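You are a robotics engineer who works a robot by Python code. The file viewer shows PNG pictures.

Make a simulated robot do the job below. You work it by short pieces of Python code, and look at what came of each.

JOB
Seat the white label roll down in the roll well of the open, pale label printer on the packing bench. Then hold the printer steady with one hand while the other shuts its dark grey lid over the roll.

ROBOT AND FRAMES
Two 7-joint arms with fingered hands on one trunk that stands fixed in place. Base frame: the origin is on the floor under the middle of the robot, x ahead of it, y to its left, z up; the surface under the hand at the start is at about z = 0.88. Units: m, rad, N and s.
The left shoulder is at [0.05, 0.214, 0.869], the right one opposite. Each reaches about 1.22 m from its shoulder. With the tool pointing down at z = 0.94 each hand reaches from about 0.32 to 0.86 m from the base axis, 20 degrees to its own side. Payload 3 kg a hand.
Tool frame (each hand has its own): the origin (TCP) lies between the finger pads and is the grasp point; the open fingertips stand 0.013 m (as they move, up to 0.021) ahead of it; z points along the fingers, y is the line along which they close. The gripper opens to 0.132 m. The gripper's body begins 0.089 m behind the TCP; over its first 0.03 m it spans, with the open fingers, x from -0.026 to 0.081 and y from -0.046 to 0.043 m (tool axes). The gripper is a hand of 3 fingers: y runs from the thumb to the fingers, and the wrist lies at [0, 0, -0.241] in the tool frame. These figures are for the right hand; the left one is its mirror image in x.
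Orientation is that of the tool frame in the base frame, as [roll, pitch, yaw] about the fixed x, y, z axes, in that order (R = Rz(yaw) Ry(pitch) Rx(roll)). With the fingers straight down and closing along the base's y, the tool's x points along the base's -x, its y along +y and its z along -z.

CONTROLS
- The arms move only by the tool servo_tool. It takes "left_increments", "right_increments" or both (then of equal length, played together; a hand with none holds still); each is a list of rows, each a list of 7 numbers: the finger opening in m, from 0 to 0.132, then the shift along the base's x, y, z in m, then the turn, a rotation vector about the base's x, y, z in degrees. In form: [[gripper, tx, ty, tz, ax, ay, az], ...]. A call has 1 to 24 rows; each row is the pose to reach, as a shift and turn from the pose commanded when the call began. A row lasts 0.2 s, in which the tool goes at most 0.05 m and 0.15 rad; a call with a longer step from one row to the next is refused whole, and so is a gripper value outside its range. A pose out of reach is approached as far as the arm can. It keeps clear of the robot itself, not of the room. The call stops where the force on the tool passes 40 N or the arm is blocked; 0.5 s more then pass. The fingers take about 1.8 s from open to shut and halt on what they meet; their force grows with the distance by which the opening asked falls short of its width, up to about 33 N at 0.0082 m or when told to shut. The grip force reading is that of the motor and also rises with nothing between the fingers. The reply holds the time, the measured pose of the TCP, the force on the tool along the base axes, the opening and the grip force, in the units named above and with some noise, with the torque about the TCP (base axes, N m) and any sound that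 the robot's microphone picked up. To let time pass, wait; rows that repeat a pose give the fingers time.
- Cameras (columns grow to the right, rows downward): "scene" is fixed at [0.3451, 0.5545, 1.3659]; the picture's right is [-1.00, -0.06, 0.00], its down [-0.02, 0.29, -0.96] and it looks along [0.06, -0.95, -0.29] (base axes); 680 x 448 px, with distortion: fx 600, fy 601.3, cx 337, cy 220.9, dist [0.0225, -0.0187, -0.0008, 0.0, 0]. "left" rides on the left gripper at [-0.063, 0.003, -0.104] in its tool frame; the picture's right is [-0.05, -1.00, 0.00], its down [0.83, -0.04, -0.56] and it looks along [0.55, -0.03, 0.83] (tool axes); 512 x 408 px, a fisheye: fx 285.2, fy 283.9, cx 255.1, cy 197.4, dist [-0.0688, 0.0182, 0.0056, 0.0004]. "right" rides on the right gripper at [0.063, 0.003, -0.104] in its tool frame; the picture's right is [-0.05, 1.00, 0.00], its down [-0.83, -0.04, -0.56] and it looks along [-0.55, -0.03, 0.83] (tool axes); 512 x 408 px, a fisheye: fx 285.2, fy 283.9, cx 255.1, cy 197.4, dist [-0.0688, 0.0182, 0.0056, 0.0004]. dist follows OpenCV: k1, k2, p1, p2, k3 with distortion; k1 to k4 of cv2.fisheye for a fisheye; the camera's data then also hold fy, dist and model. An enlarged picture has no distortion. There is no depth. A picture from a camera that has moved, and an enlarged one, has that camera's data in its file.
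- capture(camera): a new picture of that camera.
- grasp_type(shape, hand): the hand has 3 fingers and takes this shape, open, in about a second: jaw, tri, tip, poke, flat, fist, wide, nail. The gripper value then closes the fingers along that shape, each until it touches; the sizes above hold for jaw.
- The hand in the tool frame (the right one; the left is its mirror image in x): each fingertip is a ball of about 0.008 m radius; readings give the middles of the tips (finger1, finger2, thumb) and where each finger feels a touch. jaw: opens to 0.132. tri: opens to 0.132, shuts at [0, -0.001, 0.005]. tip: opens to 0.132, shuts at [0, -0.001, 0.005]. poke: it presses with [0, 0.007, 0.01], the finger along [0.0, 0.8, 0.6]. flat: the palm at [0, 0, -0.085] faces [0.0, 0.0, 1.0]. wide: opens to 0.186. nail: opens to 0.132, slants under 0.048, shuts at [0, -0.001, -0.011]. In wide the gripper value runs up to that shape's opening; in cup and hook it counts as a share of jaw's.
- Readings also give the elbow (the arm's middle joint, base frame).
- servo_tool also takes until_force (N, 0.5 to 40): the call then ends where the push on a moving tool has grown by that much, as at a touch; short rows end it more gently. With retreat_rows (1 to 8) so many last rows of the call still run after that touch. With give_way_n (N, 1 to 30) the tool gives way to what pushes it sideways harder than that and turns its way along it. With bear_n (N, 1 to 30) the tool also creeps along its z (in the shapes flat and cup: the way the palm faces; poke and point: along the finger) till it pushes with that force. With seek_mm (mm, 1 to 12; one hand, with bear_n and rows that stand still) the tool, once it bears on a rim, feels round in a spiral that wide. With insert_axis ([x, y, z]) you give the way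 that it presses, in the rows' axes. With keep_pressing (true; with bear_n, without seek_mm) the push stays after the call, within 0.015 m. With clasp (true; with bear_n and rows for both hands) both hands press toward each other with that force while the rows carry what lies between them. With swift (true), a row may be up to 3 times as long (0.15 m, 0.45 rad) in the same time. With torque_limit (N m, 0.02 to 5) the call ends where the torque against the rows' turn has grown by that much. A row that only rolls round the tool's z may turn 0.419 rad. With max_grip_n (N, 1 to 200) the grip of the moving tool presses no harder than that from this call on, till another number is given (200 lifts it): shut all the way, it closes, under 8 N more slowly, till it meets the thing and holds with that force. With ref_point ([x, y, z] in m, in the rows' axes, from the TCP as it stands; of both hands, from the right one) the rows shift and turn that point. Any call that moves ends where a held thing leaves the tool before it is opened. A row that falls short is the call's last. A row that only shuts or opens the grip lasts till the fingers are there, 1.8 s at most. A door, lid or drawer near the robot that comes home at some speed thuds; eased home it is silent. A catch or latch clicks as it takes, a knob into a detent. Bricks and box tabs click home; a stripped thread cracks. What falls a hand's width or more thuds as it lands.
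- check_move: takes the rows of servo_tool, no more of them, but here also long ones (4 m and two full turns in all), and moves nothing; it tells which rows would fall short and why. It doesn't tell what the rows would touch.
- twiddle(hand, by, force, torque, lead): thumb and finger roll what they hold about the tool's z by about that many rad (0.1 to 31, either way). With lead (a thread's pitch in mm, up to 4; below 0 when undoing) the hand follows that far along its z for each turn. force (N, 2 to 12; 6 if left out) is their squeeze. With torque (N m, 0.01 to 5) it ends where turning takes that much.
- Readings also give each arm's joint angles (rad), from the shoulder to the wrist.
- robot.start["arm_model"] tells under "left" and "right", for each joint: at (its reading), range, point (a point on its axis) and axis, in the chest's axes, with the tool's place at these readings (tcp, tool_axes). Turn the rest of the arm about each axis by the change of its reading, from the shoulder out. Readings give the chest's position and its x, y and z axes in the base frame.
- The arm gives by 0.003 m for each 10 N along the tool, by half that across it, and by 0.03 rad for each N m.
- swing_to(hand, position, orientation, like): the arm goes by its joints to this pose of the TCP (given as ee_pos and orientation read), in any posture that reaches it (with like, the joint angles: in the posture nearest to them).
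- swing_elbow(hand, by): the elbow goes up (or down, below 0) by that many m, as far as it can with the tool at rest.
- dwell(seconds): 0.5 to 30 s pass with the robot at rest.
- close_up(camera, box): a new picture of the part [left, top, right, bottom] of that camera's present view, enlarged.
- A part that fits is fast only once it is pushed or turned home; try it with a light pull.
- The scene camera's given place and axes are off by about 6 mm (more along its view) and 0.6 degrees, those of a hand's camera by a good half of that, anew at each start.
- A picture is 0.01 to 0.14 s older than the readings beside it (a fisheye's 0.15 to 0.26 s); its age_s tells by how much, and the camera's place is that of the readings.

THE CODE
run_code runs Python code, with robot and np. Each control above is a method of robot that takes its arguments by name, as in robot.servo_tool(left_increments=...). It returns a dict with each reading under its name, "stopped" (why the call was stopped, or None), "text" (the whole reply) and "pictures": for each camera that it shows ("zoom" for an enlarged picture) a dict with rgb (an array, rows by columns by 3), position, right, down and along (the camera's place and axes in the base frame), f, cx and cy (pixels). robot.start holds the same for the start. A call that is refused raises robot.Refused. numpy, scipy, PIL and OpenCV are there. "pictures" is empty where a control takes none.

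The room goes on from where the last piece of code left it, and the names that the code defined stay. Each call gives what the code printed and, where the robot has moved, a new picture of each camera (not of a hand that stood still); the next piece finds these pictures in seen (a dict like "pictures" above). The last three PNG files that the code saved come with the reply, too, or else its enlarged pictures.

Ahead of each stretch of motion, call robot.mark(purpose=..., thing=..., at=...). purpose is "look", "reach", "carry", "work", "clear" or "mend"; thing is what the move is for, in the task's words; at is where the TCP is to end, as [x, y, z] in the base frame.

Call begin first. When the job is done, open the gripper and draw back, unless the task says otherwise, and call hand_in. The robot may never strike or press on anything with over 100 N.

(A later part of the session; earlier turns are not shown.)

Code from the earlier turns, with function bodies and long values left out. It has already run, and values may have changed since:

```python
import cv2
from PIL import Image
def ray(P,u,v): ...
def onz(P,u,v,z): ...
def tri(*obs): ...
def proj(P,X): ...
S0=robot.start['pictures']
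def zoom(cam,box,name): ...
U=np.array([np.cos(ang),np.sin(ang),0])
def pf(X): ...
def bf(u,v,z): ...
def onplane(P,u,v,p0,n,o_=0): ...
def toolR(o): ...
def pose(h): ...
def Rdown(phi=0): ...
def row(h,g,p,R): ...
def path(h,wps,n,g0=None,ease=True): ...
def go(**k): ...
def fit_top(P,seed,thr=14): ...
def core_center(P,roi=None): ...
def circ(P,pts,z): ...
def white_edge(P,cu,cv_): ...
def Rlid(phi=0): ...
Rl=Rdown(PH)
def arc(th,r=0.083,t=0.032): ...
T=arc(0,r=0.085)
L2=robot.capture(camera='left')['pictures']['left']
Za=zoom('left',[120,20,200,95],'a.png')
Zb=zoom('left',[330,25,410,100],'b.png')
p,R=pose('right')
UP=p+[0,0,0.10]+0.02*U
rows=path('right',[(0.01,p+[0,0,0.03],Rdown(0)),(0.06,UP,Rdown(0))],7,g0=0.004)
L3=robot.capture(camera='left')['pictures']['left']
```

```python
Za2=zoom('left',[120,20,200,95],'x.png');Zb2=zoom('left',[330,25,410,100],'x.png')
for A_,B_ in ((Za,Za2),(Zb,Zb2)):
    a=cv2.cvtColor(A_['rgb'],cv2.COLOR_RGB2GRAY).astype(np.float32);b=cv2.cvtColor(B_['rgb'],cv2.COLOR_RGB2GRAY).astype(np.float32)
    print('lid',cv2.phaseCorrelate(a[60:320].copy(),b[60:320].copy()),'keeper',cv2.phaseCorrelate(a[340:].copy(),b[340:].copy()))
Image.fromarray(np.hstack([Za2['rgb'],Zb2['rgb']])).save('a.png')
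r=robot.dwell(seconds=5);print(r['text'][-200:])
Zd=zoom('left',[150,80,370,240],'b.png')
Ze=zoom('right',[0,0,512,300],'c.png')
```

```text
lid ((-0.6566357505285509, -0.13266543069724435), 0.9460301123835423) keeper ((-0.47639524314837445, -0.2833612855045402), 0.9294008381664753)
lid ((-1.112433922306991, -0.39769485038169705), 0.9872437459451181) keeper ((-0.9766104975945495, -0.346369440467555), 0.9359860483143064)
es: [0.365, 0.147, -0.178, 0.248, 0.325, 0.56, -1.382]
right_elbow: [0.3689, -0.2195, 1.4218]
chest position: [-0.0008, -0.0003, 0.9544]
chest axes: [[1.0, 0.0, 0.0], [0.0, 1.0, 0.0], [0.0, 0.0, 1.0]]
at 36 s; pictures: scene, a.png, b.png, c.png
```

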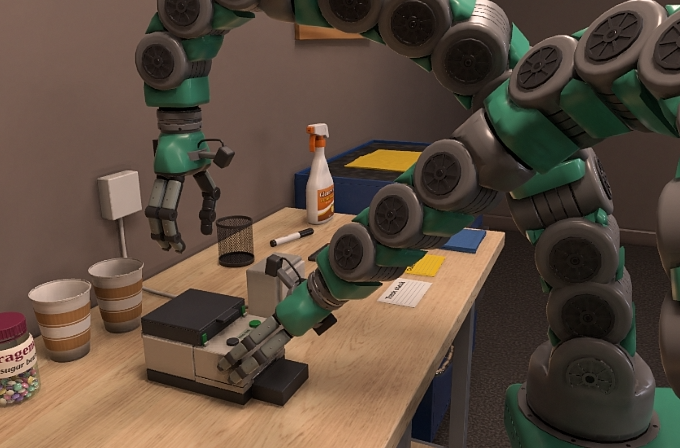

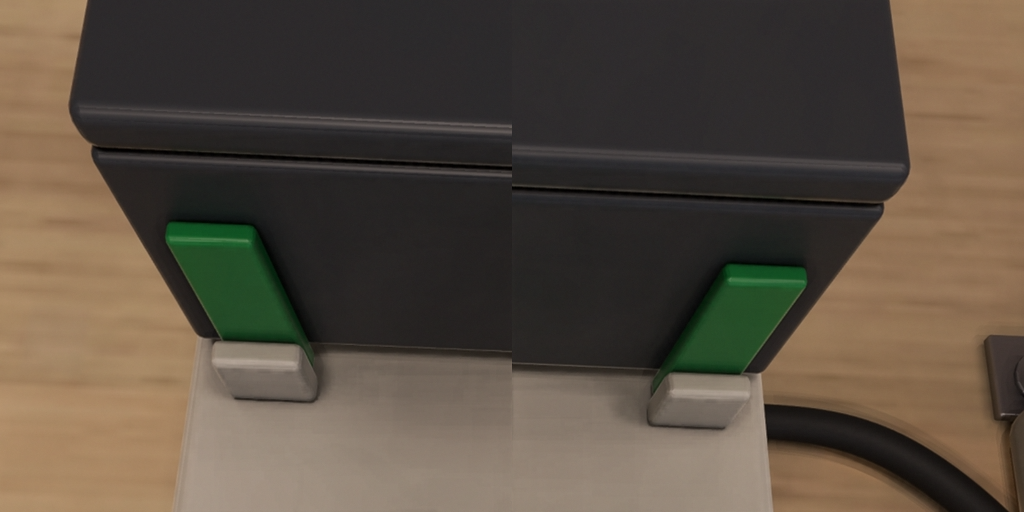

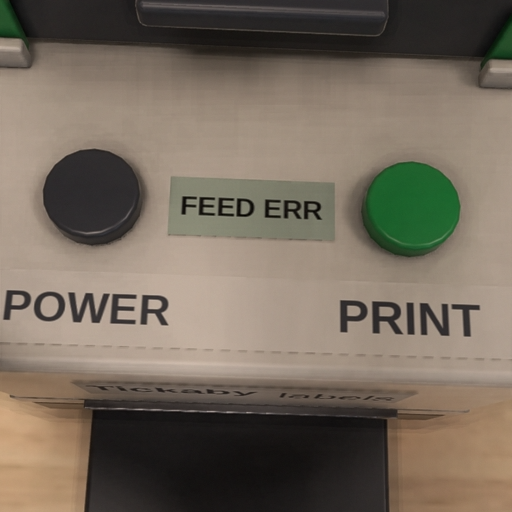

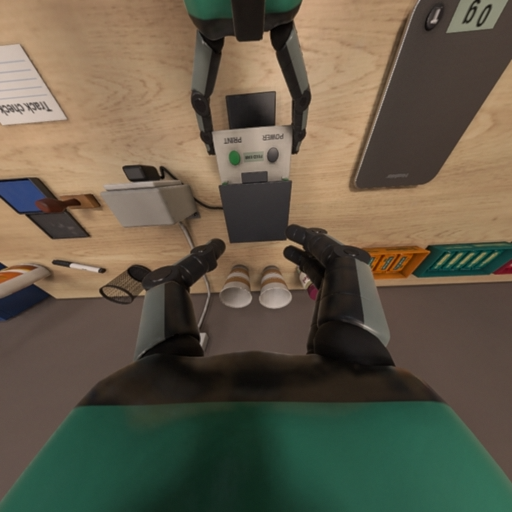

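```python
p,R=pose('left')
END=bf(-0.175,0.05,1.06)
rows=[row('left',0.135,p,R),row('left',0.155,p,R)]+path('left',[(0.16,bf(-0.128,-0.001,0.982),Rl),(0.16,END,Rdown(36))],9,g0=0.16)
c=robot.check_move(left_increments=rows);print(c['text'])
robot.mark(purpose='clear',thing='label printer',at=list(map(float,END)))
r=go(left_increments=rows)
Zf=zoom('scene',[110,250,330,410],'a.png')
Image.fromarray(np.hstack([S0['scene']['rgb'][200:,:500],robot.capture(camera='scene')['pictures']['scene']['rgb'][200:,:500]])).save('b.png')
```

```text
max step 0.0216 0.034
every row is in reach
left fingertips at the last pose, as now bent (base frame): [[0.502, -0.094, 1.062], [0.484, -0.087, 1.047], [0.446, -0.215, 1.057]]
time_s: 40.2
left_ee_pos: [0.4669, -0.1494, 1.0604]
left_orientation: [-3.141, 0.63, 2.785]
left_contact_force: [-0.1, 0.3, 0.4]
left_ft_torque: [0.0, 0.04, 0.01]
left_gripper_width: 0.1597
left_grasp_force: 0.0
left_shape: wide
left_fingertips: [[-0.0123, 0.0879, -0.0036], [0.012, 0.0868, -0.0039], [0.0002, -0.0892, -0.0046]]
left_joint angles: [-0.742, 0.007, -0.246, 0.513, 0.382, 0.169, 1.831]
left_elbow: [0.1169, 0.0094, 1.4111]
right_ee_pos: [0.6159, -0.2607, 1.0995]
right_orientation: [3.14, 0.001, 2.78]
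right_contact_force: [-0.2, 0.4, 0.0]
right_ft_torque: [0.01, 0.01, -0.01]
right_gripper_width: 0.0591
right_grasp_force: 0.1
right_shape: jaw
right_fingertips: [[0.0127, 0.0379, 0.0055], [-0.0117, 0.0381, 0.0044], [0.0003, -0.0394, 0.0037]]
right_joint angles: [0.365, 0.147, -0.178, 0.248, 0.325, 0.56, -1.382]
right_elbow: [0.3689, -0.2195, 1.4218]
left joints allow a turn about the tool's z of: [5.934, -1.047]
chest position: [-0.0008, -0.0003, 0.9544]
chest axes: [[1.0, 0.0, 0.0], [0.0, 1.0, 0.0], [0.0, 0.0, 1.0]]
at 40 s; pictures: scene, left, a.png, b.png
```

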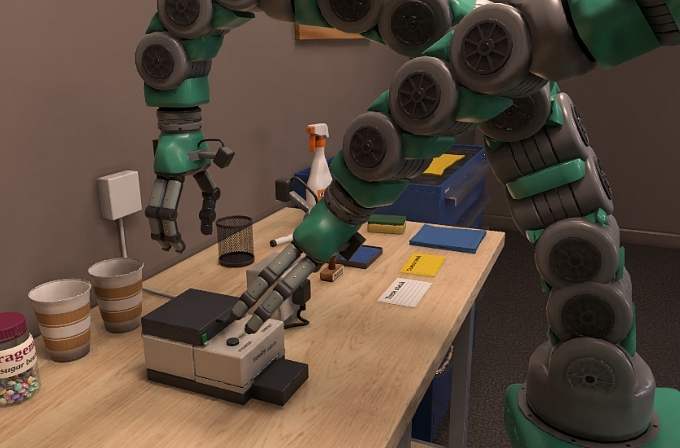

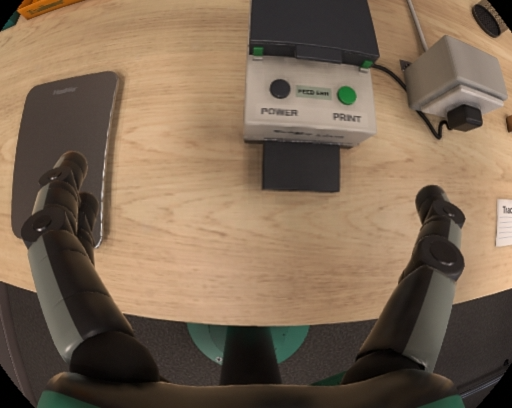

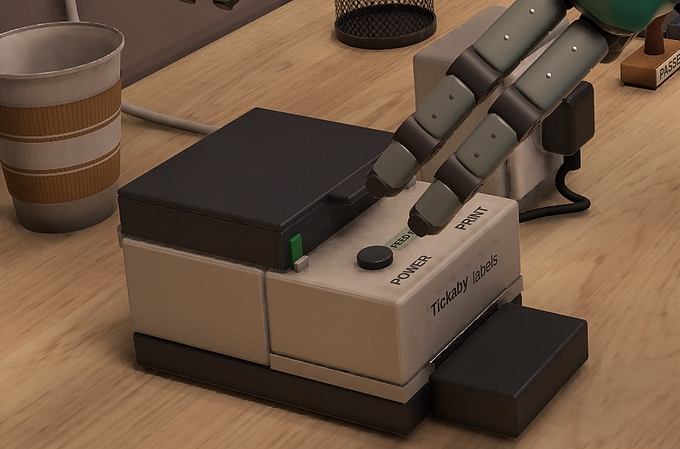

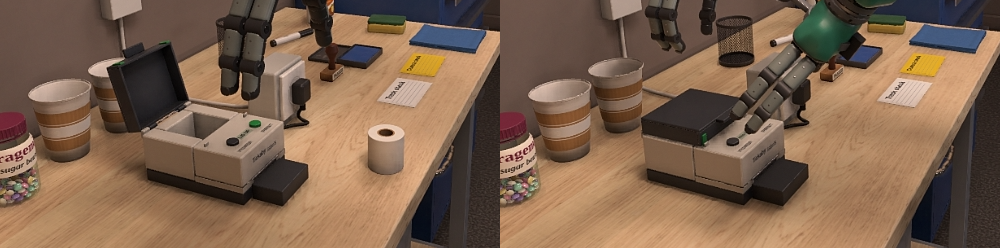

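Request:
hand_in()

```text
Handed in.
```

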